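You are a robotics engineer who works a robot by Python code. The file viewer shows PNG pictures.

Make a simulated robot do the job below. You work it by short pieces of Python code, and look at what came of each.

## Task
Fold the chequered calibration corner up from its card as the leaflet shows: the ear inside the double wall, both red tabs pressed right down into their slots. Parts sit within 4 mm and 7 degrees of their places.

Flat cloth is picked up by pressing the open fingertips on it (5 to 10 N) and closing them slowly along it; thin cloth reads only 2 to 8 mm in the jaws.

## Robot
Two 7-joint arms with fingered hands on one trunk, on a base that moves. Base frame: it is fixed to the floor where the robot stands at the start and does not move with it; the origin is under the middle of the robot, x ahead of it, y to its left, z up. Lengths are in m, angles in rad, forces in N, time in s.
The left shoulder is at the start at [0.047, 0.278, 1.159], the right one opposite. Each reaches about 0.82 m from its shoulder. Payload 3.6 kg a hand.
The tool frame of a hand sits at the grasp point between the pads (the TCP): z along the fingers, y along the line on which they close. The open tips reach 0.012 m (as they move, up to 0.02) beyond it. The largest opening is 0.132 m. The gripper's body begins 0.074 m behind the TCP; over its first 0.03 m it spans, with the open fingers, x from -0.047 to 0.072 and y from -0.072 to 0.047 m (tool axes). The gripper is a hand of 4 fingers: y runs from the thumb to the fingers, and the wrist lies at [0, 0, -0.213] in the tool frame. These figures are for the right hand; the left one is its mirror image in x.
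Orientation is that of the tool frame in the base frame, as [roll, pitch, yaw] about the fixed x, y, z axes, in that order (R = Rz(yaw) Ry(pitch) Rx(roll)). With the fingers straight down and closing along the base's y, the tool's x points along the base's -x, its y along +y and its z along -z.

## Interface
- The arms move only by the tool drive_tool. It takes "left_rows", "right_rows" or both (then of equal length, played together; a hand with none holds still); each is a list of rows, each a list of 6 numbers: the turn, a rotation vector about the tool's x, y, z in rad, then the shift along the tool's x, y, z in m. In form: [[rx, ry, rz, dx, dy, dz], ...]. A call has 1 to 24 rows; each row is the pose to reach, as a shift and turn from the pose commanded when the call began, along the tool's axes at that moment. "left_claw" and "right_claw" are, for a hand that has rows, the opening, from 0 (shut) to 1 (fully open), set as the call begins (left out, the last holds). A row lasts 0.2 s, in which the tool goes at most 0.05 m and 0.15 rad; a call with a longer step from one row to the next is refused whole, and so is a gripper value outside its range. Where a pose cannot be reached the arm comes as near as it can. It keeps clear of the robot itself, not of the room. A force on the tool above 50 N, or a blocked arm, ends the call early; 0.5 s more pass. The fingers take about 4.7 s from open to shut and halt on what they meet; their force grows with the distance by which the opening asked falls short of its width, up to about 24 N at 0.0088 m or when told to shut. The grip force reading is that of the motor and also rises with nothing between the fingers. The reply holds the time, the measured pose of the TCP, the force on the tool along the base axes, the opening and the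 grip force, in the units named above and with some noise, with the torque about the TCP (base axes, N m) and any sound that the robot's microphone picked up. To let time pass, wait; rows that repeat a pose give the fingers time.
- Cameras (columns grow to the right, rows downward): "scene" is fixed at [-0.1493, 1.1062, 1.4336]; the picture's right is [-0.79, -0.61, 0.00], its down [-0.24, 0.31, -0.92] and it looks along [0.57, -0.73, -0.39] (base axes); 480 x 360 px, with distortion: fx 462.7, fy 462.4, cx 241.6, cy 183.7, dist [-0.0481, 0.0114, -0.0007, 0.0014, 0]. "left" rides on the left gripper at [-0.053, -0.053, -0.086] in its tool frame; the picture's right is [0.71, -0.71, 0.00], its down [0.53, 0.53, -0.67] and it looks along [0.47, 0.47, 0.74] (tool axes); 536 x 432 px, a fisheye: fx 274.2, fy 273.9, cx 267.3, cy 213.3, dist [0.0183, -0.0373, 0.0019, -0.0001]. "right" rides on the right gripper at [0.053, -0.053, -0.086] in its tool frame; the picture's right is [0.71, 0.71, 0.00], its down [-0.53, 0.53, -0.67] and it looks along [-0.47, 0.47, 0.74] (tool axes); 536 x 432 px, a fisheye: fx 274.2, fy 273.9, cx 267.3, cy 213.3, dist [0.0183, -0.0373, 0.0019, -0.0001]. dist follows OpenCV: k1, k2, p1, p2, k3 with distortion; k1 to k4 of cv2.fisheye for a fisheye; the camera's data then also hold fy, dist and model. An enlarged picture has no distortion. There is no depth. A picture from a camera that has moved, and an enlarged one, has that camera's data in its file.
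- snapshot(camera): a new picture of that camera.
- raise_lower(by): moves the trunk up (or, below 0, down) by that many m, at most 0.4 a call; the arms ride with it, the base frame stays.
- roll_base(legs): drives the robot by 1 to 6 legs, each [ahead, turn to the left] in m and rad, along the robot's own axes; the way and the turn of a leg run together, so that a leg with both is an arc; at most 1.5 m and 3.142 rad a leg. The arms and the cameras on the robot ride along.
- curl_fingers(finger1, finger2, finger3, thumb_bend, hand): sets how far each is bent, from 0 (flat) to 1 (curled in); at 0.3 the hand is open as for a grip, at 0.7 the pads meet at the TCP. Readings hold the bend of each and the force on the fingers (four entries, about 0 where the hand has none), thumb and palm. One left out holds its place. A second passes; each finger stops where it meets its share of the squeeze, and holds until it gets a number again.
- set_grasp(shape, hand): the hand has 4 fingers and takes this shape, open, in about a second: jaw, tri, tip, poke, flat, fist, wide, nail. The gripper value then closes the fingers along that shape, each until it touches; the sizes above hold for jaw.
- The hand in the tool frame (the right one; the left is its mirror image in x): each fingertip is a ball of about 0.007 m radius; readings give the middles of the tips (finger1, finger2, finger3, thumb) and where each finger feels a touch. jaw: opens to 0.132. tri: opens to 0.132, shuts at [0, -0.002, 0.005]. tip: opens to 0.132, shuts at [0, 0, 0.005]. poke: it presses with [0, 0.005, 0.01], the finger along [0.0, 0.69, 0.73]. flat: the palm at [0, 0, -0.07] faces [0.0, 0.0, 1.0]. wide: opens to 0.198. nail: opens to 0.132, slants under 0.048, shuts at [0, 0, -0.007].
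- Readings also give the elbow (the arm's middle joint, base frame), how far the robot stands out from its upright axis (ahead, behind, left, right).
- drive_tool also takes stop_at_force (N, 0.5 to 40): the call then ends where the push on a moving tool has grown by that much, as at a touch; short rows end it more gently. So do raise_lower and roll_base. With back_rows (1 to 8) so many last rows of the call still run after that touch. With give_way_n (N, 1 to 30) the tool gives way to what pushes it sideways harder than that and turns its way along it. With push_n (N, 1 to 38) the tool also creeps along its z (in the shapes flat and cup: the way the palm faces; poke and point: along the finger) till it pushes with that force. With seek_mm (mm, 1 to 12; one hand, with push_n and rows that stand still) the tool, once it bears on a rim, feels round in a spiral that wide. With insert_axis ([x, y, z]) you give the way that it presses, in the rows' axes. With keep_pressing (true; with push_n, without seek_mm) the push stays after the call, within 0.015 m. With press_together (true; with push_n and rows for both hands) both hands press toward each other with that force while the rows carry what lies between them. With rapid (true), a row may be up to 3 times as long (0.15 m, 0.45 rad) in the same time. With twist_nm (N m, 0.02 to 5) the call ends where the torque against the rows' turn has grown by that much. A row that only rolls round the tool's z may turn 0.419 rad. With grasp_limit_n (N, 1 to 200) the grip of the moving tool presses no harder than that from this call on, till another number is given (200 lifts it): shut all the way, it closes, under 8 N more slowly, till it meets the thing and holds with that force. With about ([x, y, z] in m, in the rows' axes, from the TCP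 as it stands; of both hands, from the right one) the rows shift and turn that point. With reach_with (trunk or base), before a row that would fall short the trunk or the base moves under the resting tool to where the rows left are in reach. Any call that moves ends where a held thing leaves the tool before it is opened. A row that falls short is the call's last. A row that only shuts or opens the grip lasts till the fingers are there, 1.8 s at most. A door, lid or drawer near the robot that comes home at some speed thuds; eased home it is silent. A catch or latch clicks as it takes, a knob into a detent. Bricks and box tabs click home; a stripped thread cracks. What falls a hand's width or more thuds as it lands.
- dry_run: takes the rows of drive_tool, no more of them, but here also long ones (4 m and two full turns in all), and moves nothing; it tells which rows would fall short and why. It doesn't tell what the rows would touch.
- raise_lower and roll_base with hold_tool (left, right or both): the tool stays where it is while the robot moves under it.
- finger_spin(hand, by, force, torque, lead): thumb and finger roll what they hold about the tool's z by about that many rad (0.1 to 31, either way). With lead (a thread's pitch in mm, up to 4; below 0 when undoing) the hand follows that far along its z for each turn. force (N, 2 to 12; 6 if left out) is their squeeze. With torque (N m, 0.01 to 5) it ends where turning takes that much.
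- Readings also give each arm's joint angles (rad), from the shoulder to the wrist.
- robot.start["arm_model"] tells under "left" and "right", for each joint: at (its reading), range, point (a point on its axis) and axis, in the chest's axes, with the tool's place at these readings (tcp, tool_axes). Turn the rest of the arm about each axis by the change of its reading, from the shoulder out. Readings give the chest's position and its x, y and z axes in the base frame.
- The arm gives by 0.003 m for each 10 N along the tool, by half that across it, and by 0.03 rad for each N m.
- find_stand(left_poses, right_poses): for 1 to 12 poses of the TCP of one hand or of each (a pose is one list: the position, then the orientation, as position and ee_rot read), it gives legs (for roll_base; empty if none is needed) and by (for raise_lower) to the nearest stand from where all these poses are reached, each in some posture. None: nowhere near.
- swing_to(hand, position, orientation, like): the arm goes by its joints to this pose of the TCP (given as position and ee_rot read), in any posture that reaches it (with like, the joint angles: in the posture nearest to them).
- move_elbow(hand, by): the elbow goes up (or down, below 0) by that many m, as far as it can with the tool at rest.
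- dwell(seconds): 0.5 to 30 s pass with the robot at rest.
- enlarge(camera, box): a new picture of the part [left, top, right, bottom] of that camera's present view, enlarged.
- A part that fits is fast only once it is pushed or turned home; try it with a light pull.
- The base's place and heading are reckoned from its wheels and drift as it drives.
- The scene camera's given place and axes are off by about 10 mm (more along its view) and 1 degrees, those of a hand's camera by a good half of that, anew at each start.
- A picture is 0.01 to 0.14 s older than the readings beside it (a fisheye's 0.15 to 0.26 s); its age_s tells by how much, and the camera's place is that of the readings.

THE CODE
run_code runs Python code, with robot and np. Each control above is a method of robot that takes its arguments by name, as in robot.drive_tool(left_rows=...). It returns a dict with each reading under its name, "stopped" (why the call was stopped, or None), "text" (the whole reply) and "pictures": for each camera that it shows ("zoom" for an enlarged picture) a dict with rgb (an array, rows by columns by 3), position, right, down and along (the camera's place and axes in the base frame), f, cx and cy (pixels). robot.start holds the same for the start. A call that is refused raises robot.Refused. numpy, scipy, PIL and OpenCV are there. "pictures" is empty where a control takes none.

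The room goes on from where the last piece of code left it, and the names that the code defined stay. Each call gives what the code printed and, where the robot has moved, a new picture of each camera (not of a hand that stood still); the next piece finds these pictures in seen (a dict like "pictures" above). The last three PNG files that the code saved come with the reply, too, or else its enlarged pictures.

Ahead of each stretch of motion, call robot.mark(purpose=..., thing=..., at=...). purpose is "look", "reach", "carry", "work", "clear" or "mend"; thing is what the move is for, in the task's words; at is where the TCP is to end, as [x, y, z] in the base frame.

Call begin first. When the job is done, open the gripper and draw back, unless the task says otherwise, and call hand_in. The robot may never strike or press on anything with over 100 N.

Request:
begin()

```text
The code runs in /workdir/runs/start0.
t: 0.0
left_position: [0.4673, 0.3245, 1.1166]
left_ee_rot: [-3.141, -0.001, 3.141]
left_force: [-0.4, 0.1, -0.2]
left_moment: [-0.03, 0.01, -0.01]
left_width: 0.1321
left_finger_force: 0.1
left_shape: jaw
left_bend: [0.3, 0.3, 0.3, 0.3]
left_finger forces: [0.0, 0.0, 0.0, 0.1, 0.0, 0.0]
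left_fingertips: [[-0.073, -0.0001, 0.0056], [-0.0003, 0.0728, 0.0051], [0.0725, -0.0003, 0.0044], [0.0007, -0.0737, 0.0047]]
left_joint angles: [1.426, 1.166, -0.805, 1.627, -1.417, 1.998, -0.749]
left_elbow: [0.2677, 0.4947, 1.2082]
right_position: [0.428, -0.1423, 1.0484]
right_ee_rot: [-3.141, 0.0, -3.141]
right_force: [0.9, 0.5, -0.4]
right_moment: [0.0, -0.01, -0.05]
right_width: 0.1321
right_finger_force: 0.1
right_shape: jaw
right_bend: [0.3, 0.3, 0.3, 0.3]
right_finger forces: [0.0, 0.1, 0.0, 0.0, 0.1, 0.1]
right_fingertips: [[0.0727, -0.0003, 0.0049], [-0.0006, 0.0726, 0.0053], [-0.0722, -0.0004, 0.005], [0.0001, -0.0729, 0.0055]]
right_joint angles: [1.417, 0.757, -0.859, 1.812, -1.51, 1.929, 2.908]
right_elbow: [0.3365, -0.3981, 1.1604]
trunk travel left (down, up): [-0.42, 0.256]
robot x, y, heading: [-0.0025, 0.0028, -0.009]
stands out: [0.547, 0.25, 0.568, 0.466]
chest position: [0.0084, -0.0001, 1.1411]
chest axes: [[0.9995, 0.0, -0.0314], [0.0, 1.0, 0.0], [0.0314, 0.0, 0.9995]]
at 0 s; pictures: scene, right, left
```

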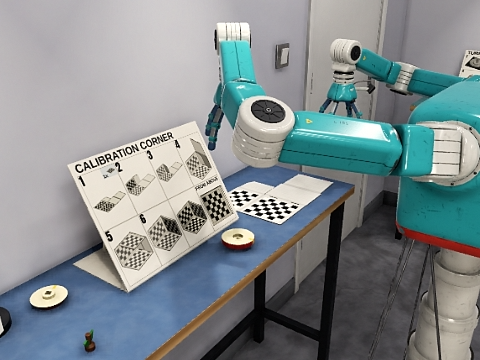

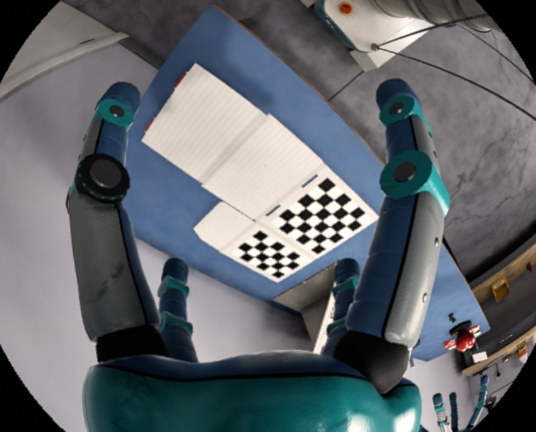

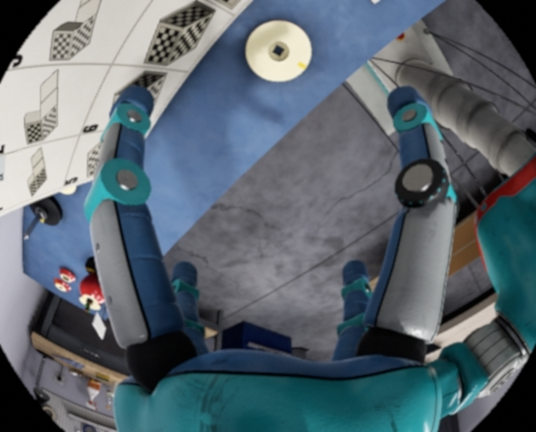

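```python
from PIL import Image
def sv(p,name):
    Image.fromarray(p['rgb']).save(name)
r=robot.enlarge(camera='scene',box=[60,110,250,300]); print(r['text']); z=r['pictures']['zoom']; print({k:v for k,v in z.items() if k!='rgb'}, z['rgb'].shape); sv(z,'a.png')
r=robot.enlarge(camera='scene',box=[215,150,345,250]); z=r['pictures']['zoom'];  sv(z,'b.png')
r=robot.enlarge(camera='right',box=[130,50,390,300]); z=r['pictures']['zoom'];  sv(z,'c.png');print({k:v for k,v in z.items() if k!='rgb'}, z['rgb'].shape)
print(robot.start.keys())
```

```text
1.87 times; it has an f, cx and cy of its own
{'position': array([-0.1493,  1.1062,  1.4336]), 'right': array([-0.7896, -0.6137,  0.    ]), 'down': array([-0.2381,  0.3063, -0.9217]), 'along': array([ 0.5656, -0.7277, -0.3879]), 'f': 863.0, 'cx': 403.6, 'cy': 138.5, 'age_s': 0.026} (358, 480, 3)
{'position': array([ 0.3749, -0.1964,  1.1354]), 'right': array([-7.068e-01,  7.075e-01,  7.000e-04]), 'down': array([0.5265, 0.5254, 0.6684]), 'along': array([ 0.4724,  0.4728, -0.7438]), 'f': 449.8, 'cx': 286.2, 'cy': 357.6, 'age_s': 0.218} (536, 536, 3)
dict_keys(['stopped', 'text', 't', 'left_position', 'left_ee_rot', 'left_force', 'left_moment', 'left_width', 'left_finger_force', 'left_shape', 'left_bend', 'left_finger forces', 'left_fingertips', 'left_joint angles', 'left_elbow', 'right_position', 'right_ee_rot', 'right_force', 'right_moment', 'right_width', 'right_finger_force', 'right_shape', 'right_bend', 'right_finger forces', 'right_fingertips', 'right_joint angles', 'right_elbow', 'trunk travel left (down, up)', 'robot x, y, heading', 'stands out', 'chest position', 'chest axes', 'pictures', 'arm_model'])
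at 0 s; pictures: a.png, b.png, c.png
```

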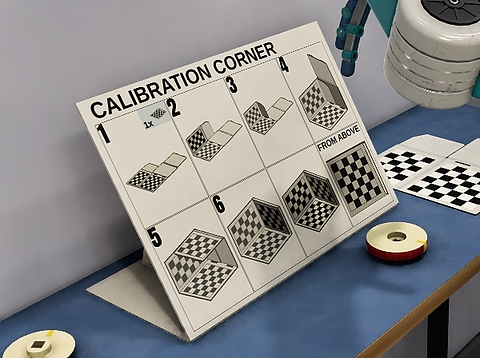

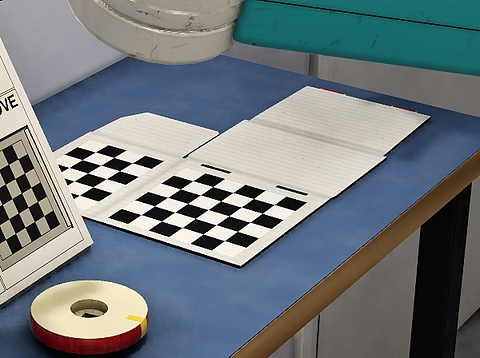

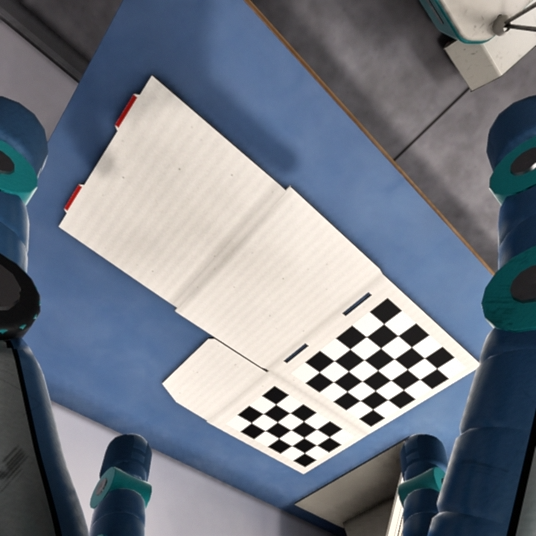

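```python
def zoom(cam,box,name,scale=2):
    r=robot.enlarge(camera=cam,box=box); z=r['pictures']['zoom']
    im=Image.fromarray(z['rgb']); im=im.resize((im.width*scale,im.height*scale),Image.LANCZOS); im.save(name); return z
zoom('scene',[75,155,160,218],'a.png')
zoom('scene',[140,135,225,198],'b.png')
zoom('scene',[100,205,195,280],'c.png');
```

```text
at 0 s; pictures: a.png, b.png, c.png
```

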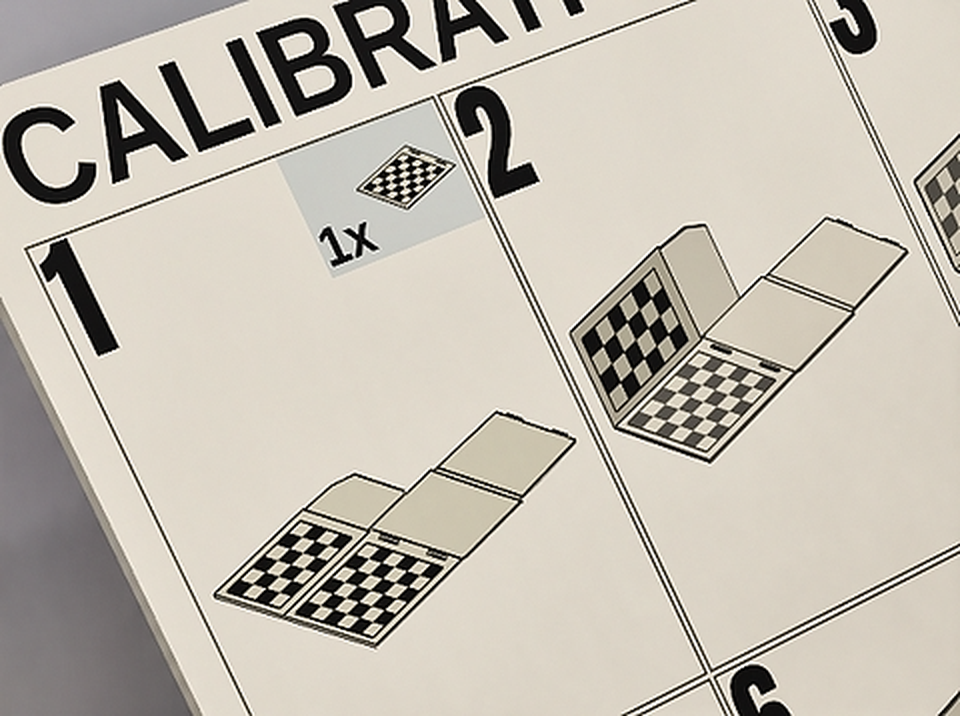

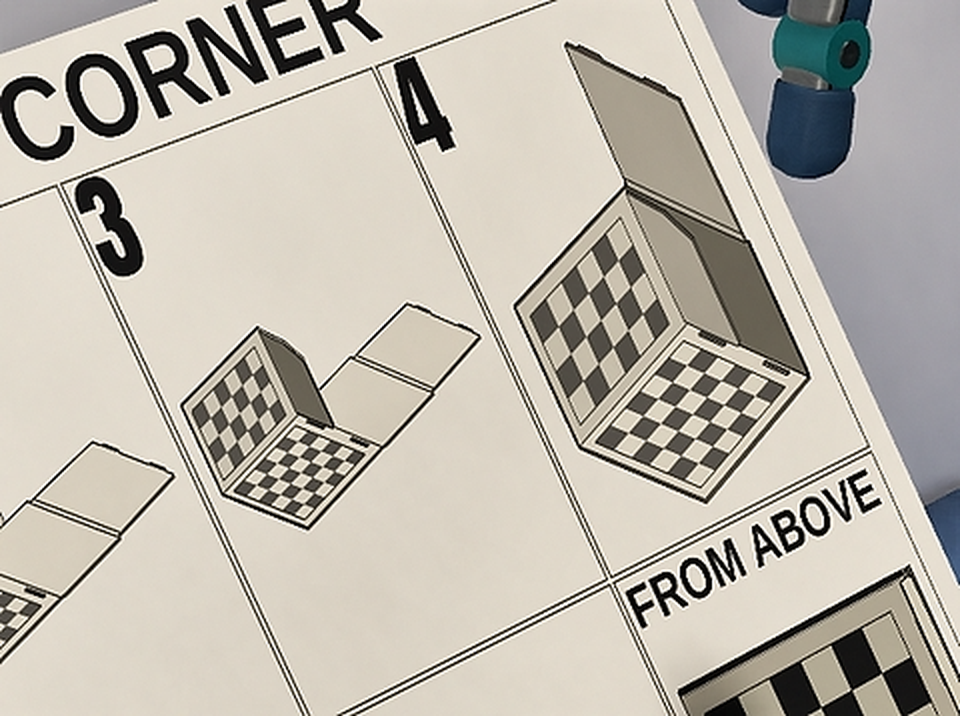

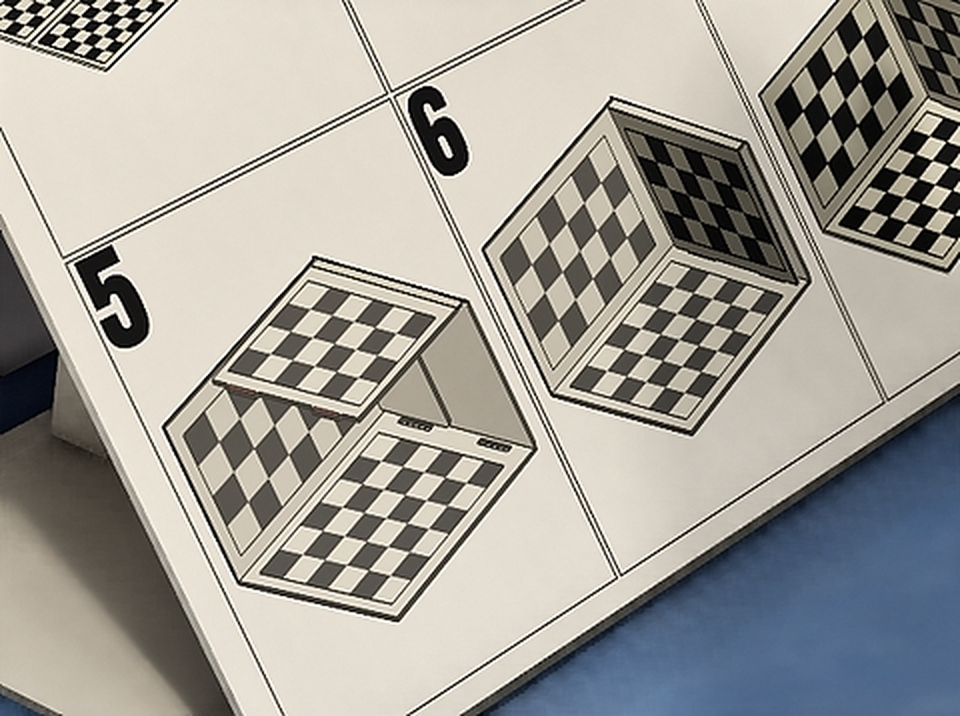

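```python
zoom('scene',[160,175,245,240],'a.png')
zoom('left',[0,0,130,200],'b.png')
zoom('left',[100,0,240,110],'c.png');
```

```text
at 0 s; pictures: a.png, b.png, c.png
```

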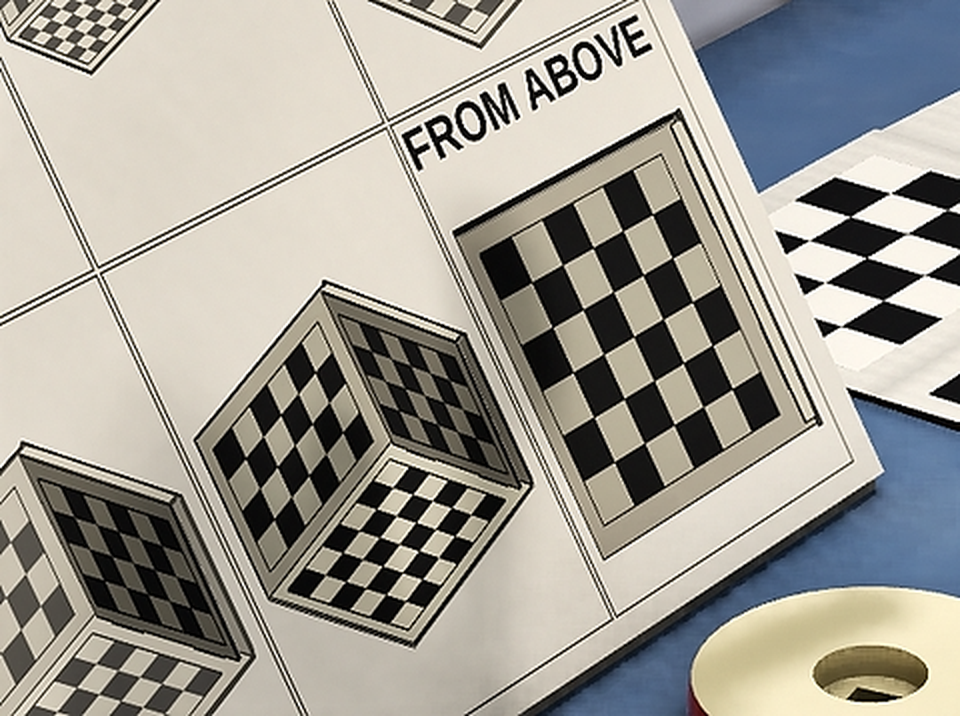

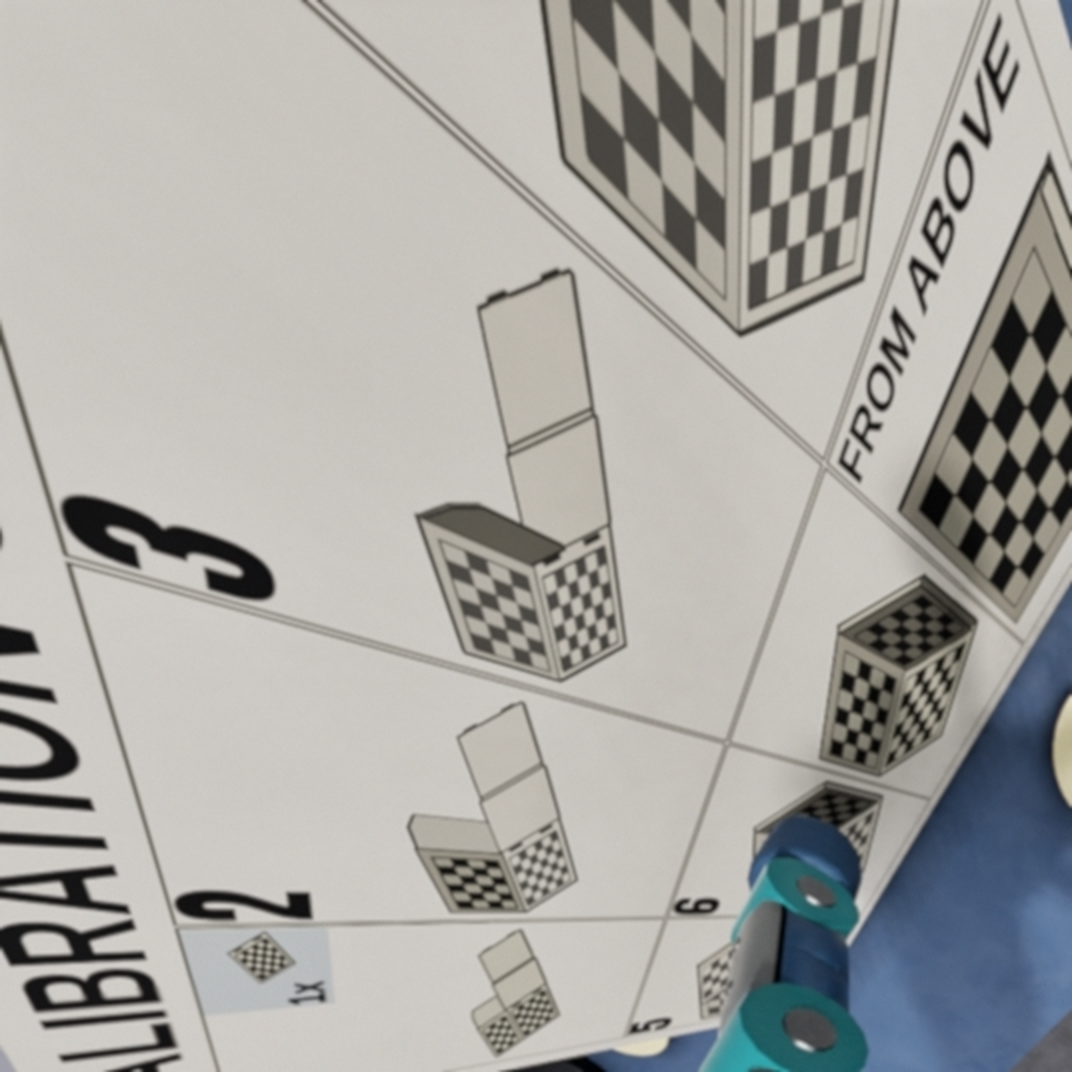

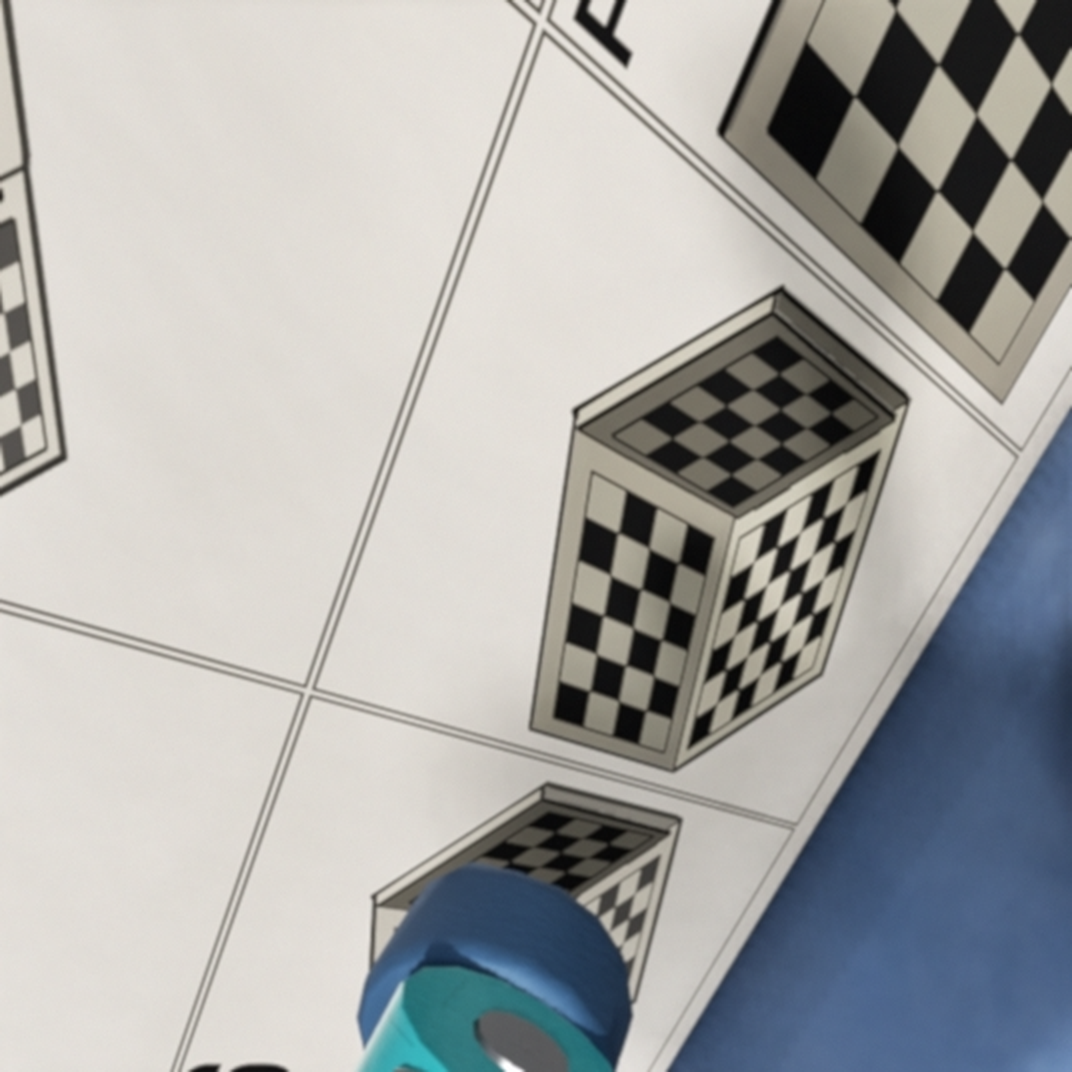

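```python
zr=zoom('right',[130,50,390,300],'a.png')
zs=zoom('scene',[215,150,345,250],'b.png')
zr2=zoom('right',[185,150,385,290],'c.png')
print(robot.start['arm_model'])
for k,p in robot.start['pictures'].items(): print(k,{a:b for a,b in p.items() if a!='rgb'})
```

```text
{'left': {'at': [1.42524, 1.16623, -0.80495, 1.62682, -1.41721, 1.99788, -0.74927], 'range': [[-1.15192, 2.96706], [-0.40143, 2.56563], [-2.56563, 2.56563], [0.03491, 2.51327], [-2.86234, 2.86234], [-2.00713, 2.00713], [-3.00197, 3.00197]], 'point': [[0.0188, 0.2146, 0.0015], [0.0387, 0.2775, 0.0179], [0.0987, 0.3482, 0.0307], [0.2574, 0.495, 0.0733], [0.333, 0.4546, 0.1179], [0.4518, 0.3241, 0.2028], [0.4535, 0.3241, 0.1478]], 'axis': [[0.0003, -0.9553, -0.2955], [0.1441, -0.2924, 0.9454], [-0.6407, -0.7557, -0.1361], [0.4189, -0.1954, -0.8868], [-0.6067, 0.6664, -0.4334], [0.7318, 0.6811, 0.023], [-0.0314, -0.0001, 0.9995]], 'slides': [False, False, False, False, False, False, False], 'tcp': [0.4585, 0.3241, -0.01], 'tool_axes': [[-0.9995, -0.0001, -0.0314], [-0.0001, 1.0, 0.0001], [0.0314, 0.0001, -0.9995]]}, 'right': {'at': [1.41703, 0.75765, -0.858, 1.81183, -1.50919, 1.92946, 2.90754], 'range': [[-1.15192, 2.96706], [-0.40143, 2.56563], [-2.56563, 2.56563], [0.03491, 2.51327], [-2.86234, 2.86234], [-2.00713, 2.00713], [-3.00197, 3.00197]], 'point': [[0.0188, -0.2146, 0.0015], [0.0387, -0.2776, 0.0178], [0.1217, -0.3209, 0.0178], [0.3278, -0.3979, 0.0285], [0.3749, -0.3213, 0.0641], [0.4153, -0.143, 0.1341], [0.417, -0.143, 0.0791]], 'axis': [[-0.0003, -0.9553, 0.2955], [-0.1523, -0.292, -0.9442], [0.8865, -0.4627, 0.0001], [-0.1705, -0.3265, 0.9297], [0.2061, 0.9108, 0.3576], [-0.9722, 0.232, -0.0306], [0.0315, 0.0, -0.9995]], 'slides': [False, False, False, False, False, False, False], 'tcp':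 [0.422, -0.143, -0.0787], 'tool_axes': [[-0.9995, 0.0, -0.0315], [0.0, 1.0, 0.0], [0.0315, 0.0, -0.9995]]}}
scene {'position': array([-0.1493,  1.1062,  1.4336]), 'right': array([-0.7896, -0.6137,  0.    ]), 'down': array([-0.2381,  0.3063, -0.9217]), 'along': array([ 0.5656, -0.7277, -0.3879]), 'f': 462.7, 'cx': 241.6, 'cy': 183.7, 'fy': 462.4, 'dist': array([-0.0481,  0.0114, -0.0007,  0.0014,  0.    ]), 'model': 'radial', 'age_s': 0.026}
right {'position': array([ 0.3749, -0.1964,  1.1354]), 'right': array([-7.068e-01,  7.075e-01,  7.000e-04]), 'down': array([0.5265, 0.5254, 0.6684]), 'along': array([ 0.4724,  0.4728, -0.7438]), 'f': 274.2, 'cx': 267.3, 'cy': 213.3, 'fy': 273.9, 'dist': array([ 0.0183, -0.0373,  0.0019, -0.0001]), 'model': 'fisheye', 'age_s': 0.218}
left {'position': array([0.52  , 0.2717, 1.2019]), 'right': array([-0.7063, -0.7079,  0.0027]), 'down': array([-0.526 ,  0.5274,  0.6672]), 'along': array([-0.4737,  0.4698, -0.7448]), 'f': 274.2, 'cx': 267.3, 'cy': 213.3, 'fy': 273.9, 'dist': array([ 0.0183, -0.0373,  0.0019, -0.0001]), 'model': 'fisheye', 'age_s': 0.197}
at 0 s; pictures: a.png, b.png, c.png
```

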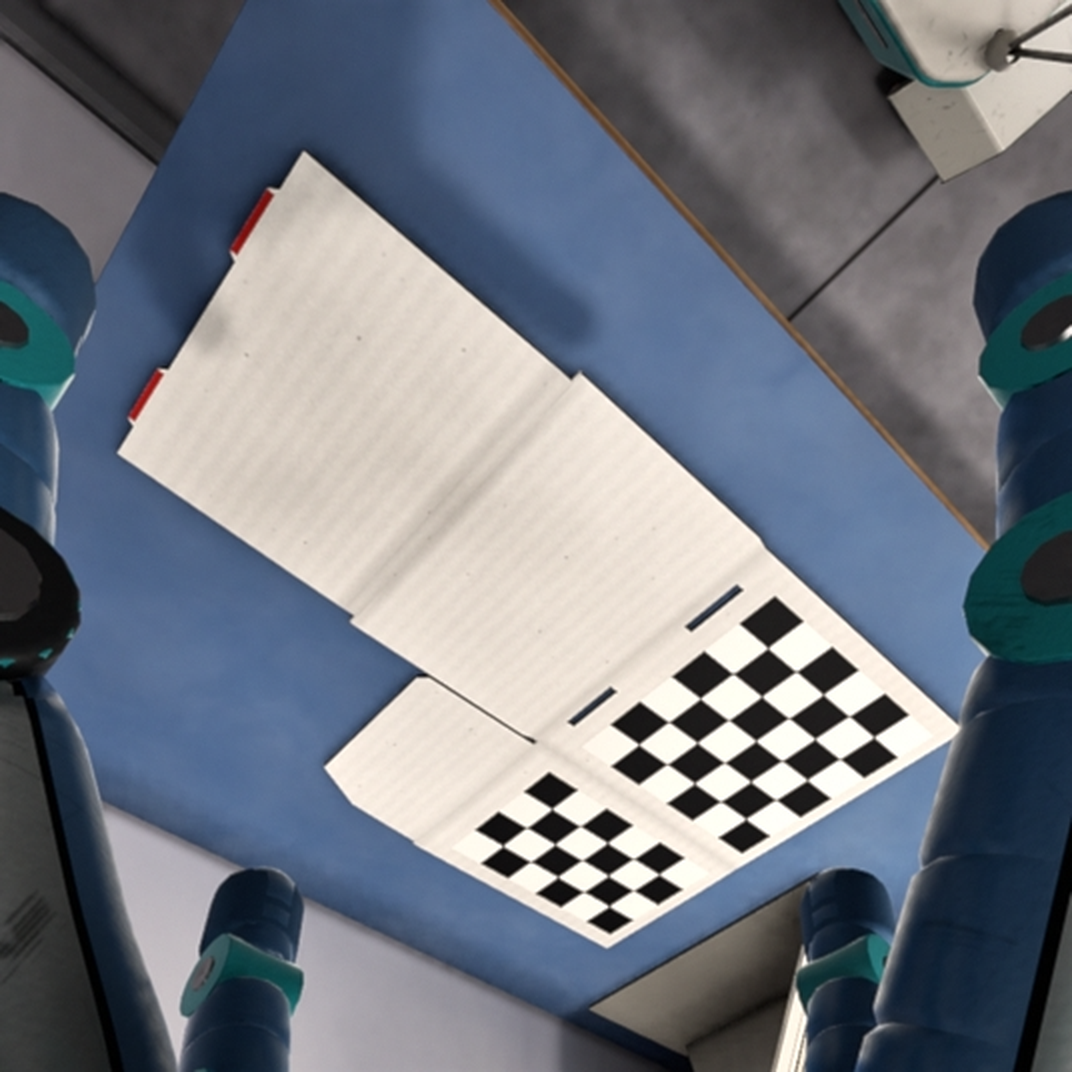

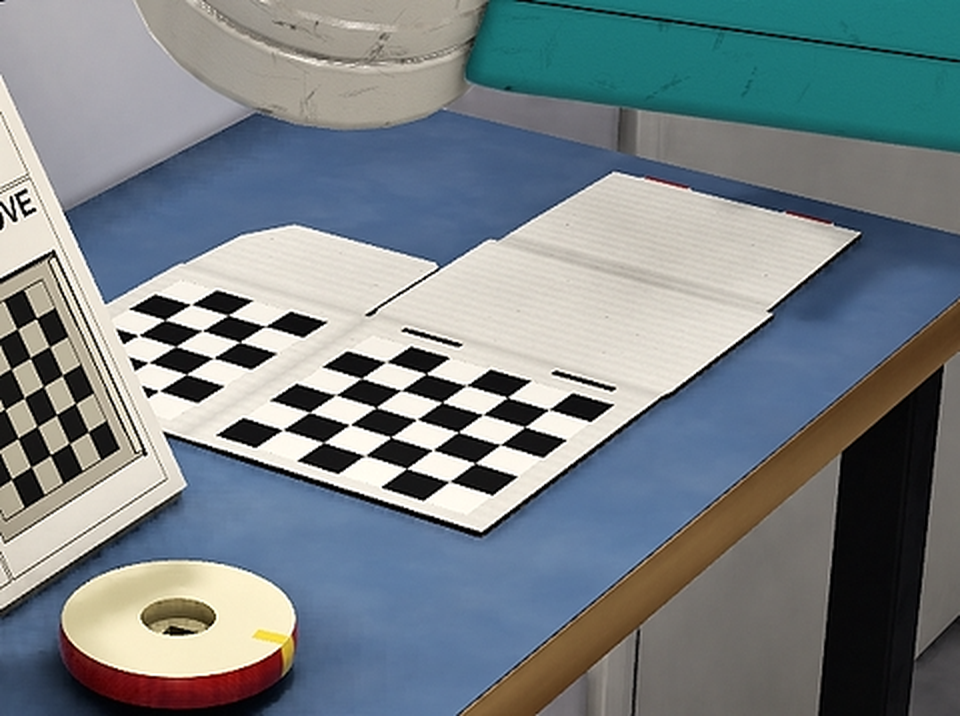

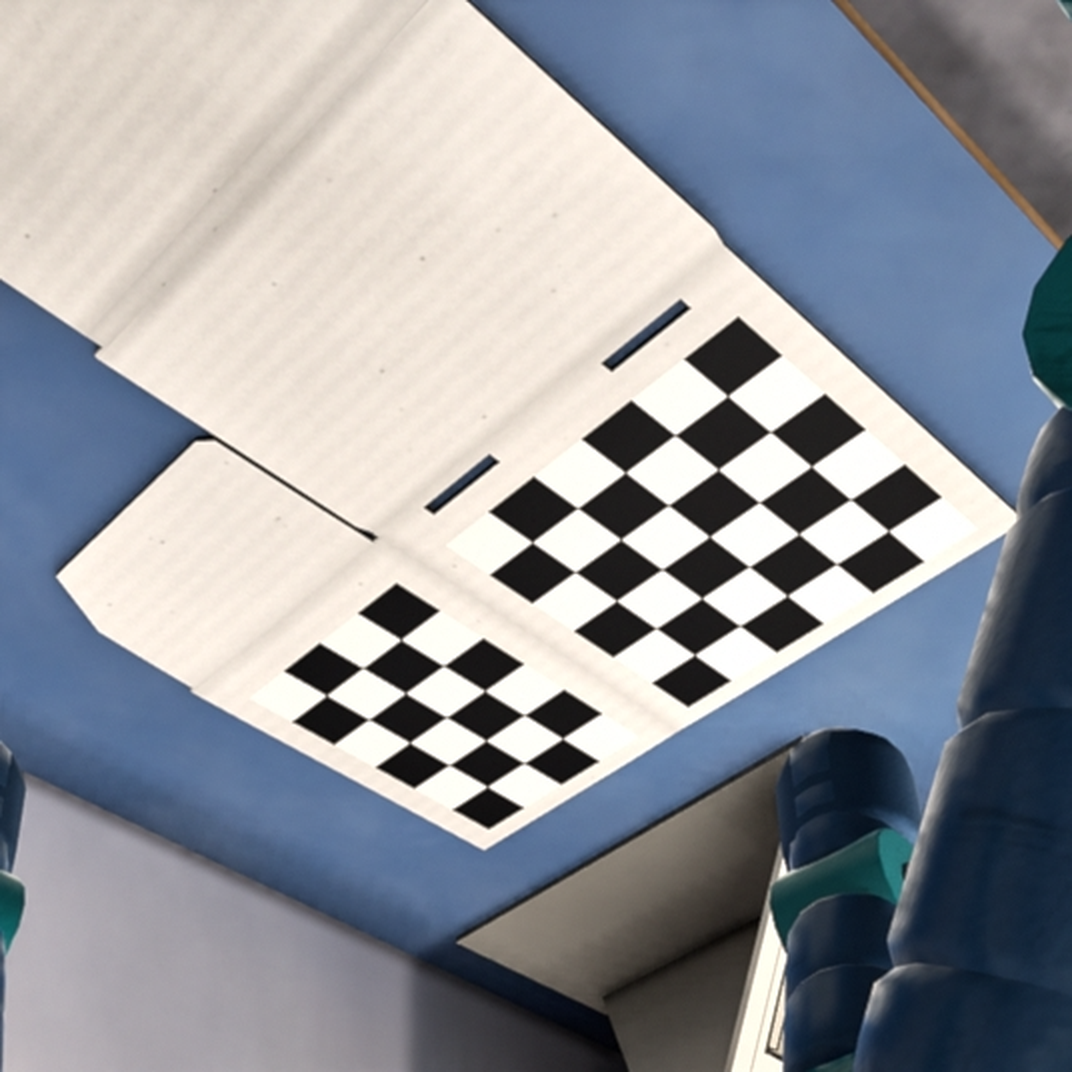

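```python
np.set_printoptions(precision=4,suppress=True,linewidth=150)
def ray(z,u,v,s=2):
    u=(u+0.5)/s-0.5; v=(v+0.5)/s-0.5
    d=z['along']+z['right']*(u-z['cx'])/z['f']+z['down']*(v-z['cy'])/z['f']
    return np.array(z['position']),d/np.linalg.norm(d)
def tri(*rays):
    A=np.zeros((3,3));b=np.zeros(3)
    for o,d in rays:
        M=np.eye(3)-np.outer(d,d);A+=M;b+=M@o
    p=np.linalg.solve(A,b)
    return p,[np.linalg.norm(np.cross(p-o,d)) for o,d in rays]
def onz(r,zz):
    o,d=r; return o+d*(zz-o[2])/d[2]
pts={'floorfree':((958,728),(483,531)),'innerNear':((304,151),(861,232)),'innerFar':((118,453),(615,172)),
'outerNear':((581,372),(773,313)),'outerFar':((350,621),(490,240)),'foldNear':((765,548),(668,393)),'earFar':((325,768),(295,225)),
'earCh':((353,803),(243,235)),'earRoot':((414,842),(185,264)),'earNear':((416,678),(437,263)),'notch':((534,741),(368,315)),'c1':((776,596),(613,405)),'c2':((745,853),(217,435))}
for k,(a,b) in pts.items():
    p,e=tri(ray(zr,*a),ray(zs,*b)); print(k,p,round(e[0]*2000,1))
```

```text
floorfree [0.4575 0.138  0.8279] 17.6
innerNear [ 0.4753 -0.2111  0.8357] 19.1
innerFar [ 0.6069 -0.2068  0.8312] 21.8
outerNear [ 0.4648 -0.1082  0.8326] 19.6
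outerFar [ 0.611  -0.1012  0.8287] 21.5
foldNear [ 0.4612 -0.0083  0.832 ] 16.9
earFar [ 0.6934 -0.0575  0.8285] 21.3
earCh [ 0.7051 -0.0324  0.8284] 21.7
earRoot [0.7074 0.0093 0.8276] 20.6
earNear [ 0.6149 -0.0621  0.8294] 20.6
notch [0.6072 0.0034 0.8281] 21.3
c1 [0.4731 0.0148 0.8307] 19.0
c2 [0.5861 0.141  0.829 ] 20.2
at 0 s; pictures: none, as the robot has not moved
```

```python
zs1=zoom('scene',[265,160,340,216],'a.png',3)
zs2=zoom('scene',[220,168,295,224],'b.png',3)
zs3=zoom('scene',[305,60,395,130],'c.png',2)
print(zs1['f'],zs2['f'])
```

```text
2952.6 2957.0
at 0 s; pictures: a.png, b.png, c.png
```

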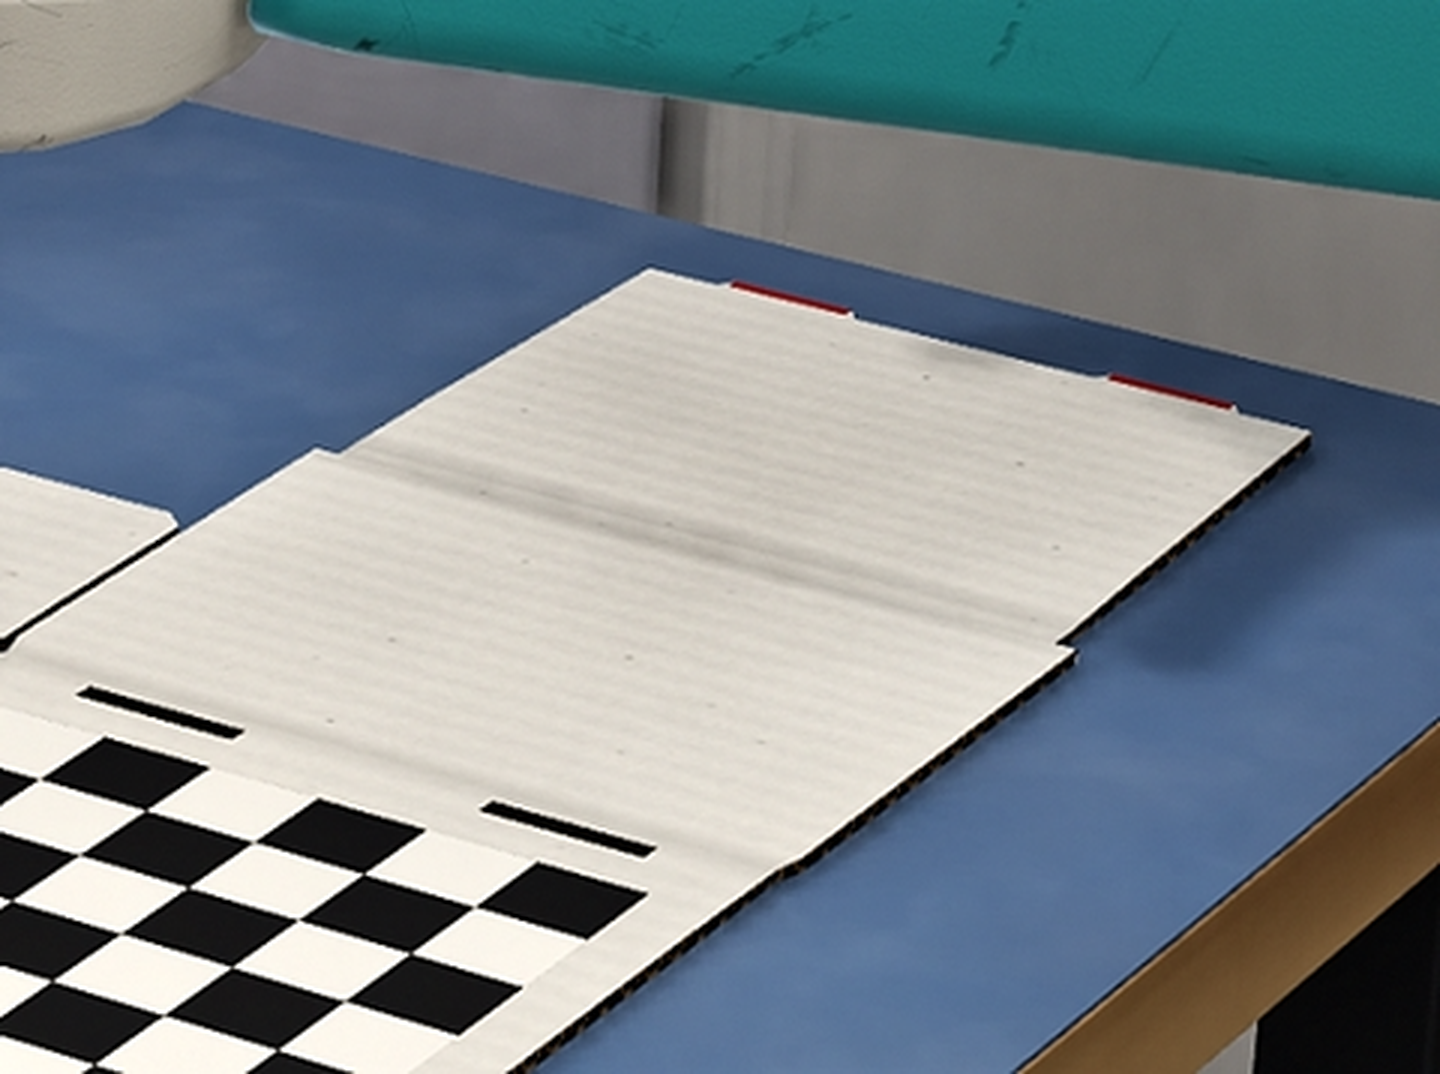

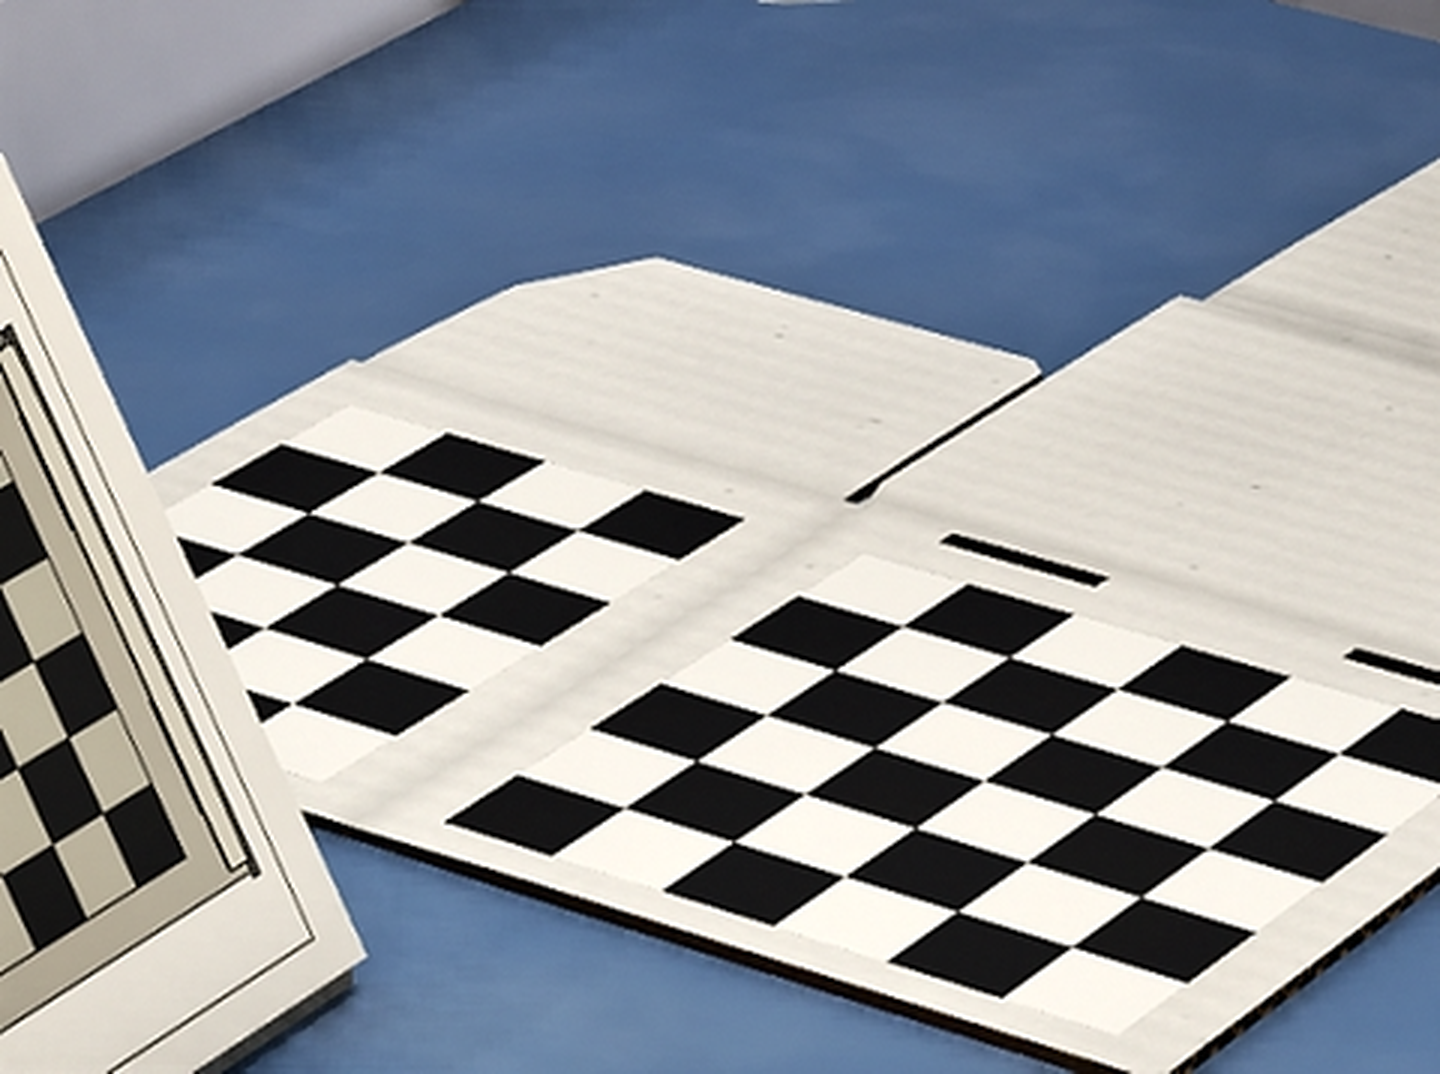

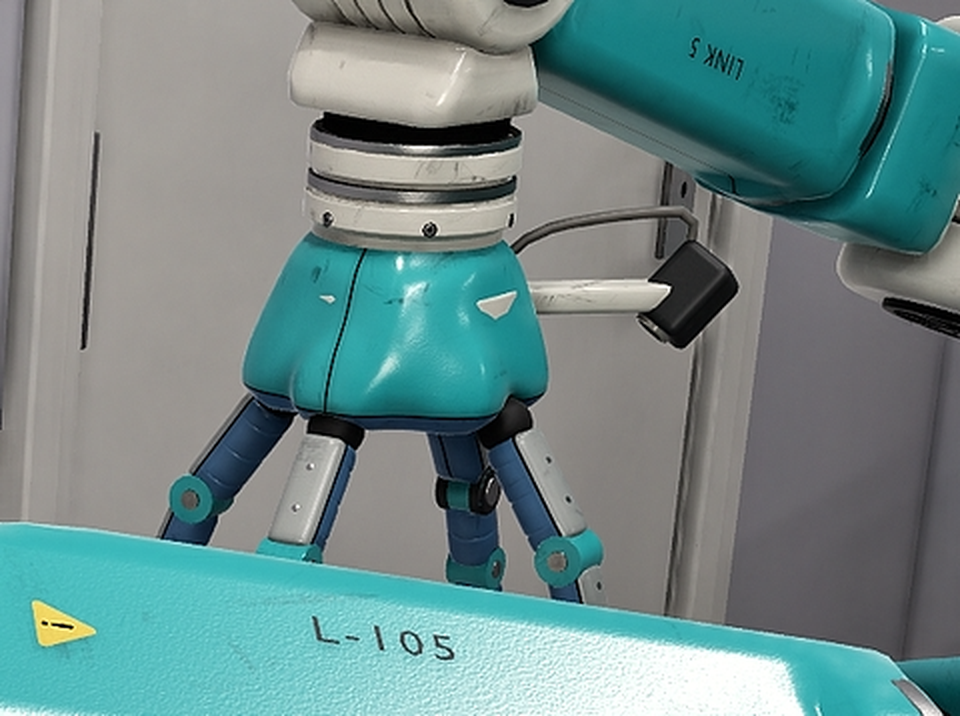

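```python
zs4=zoom('scene',[180,95,260,155],'a.png',2)
zr3=zoom('right',[135,55,225,150],'b.png',2)
zr4=zoom('right',[245,155,335,235],'c.png',2)
```

```text
at 0 s; pictures: a.png, b.png, c.png
```

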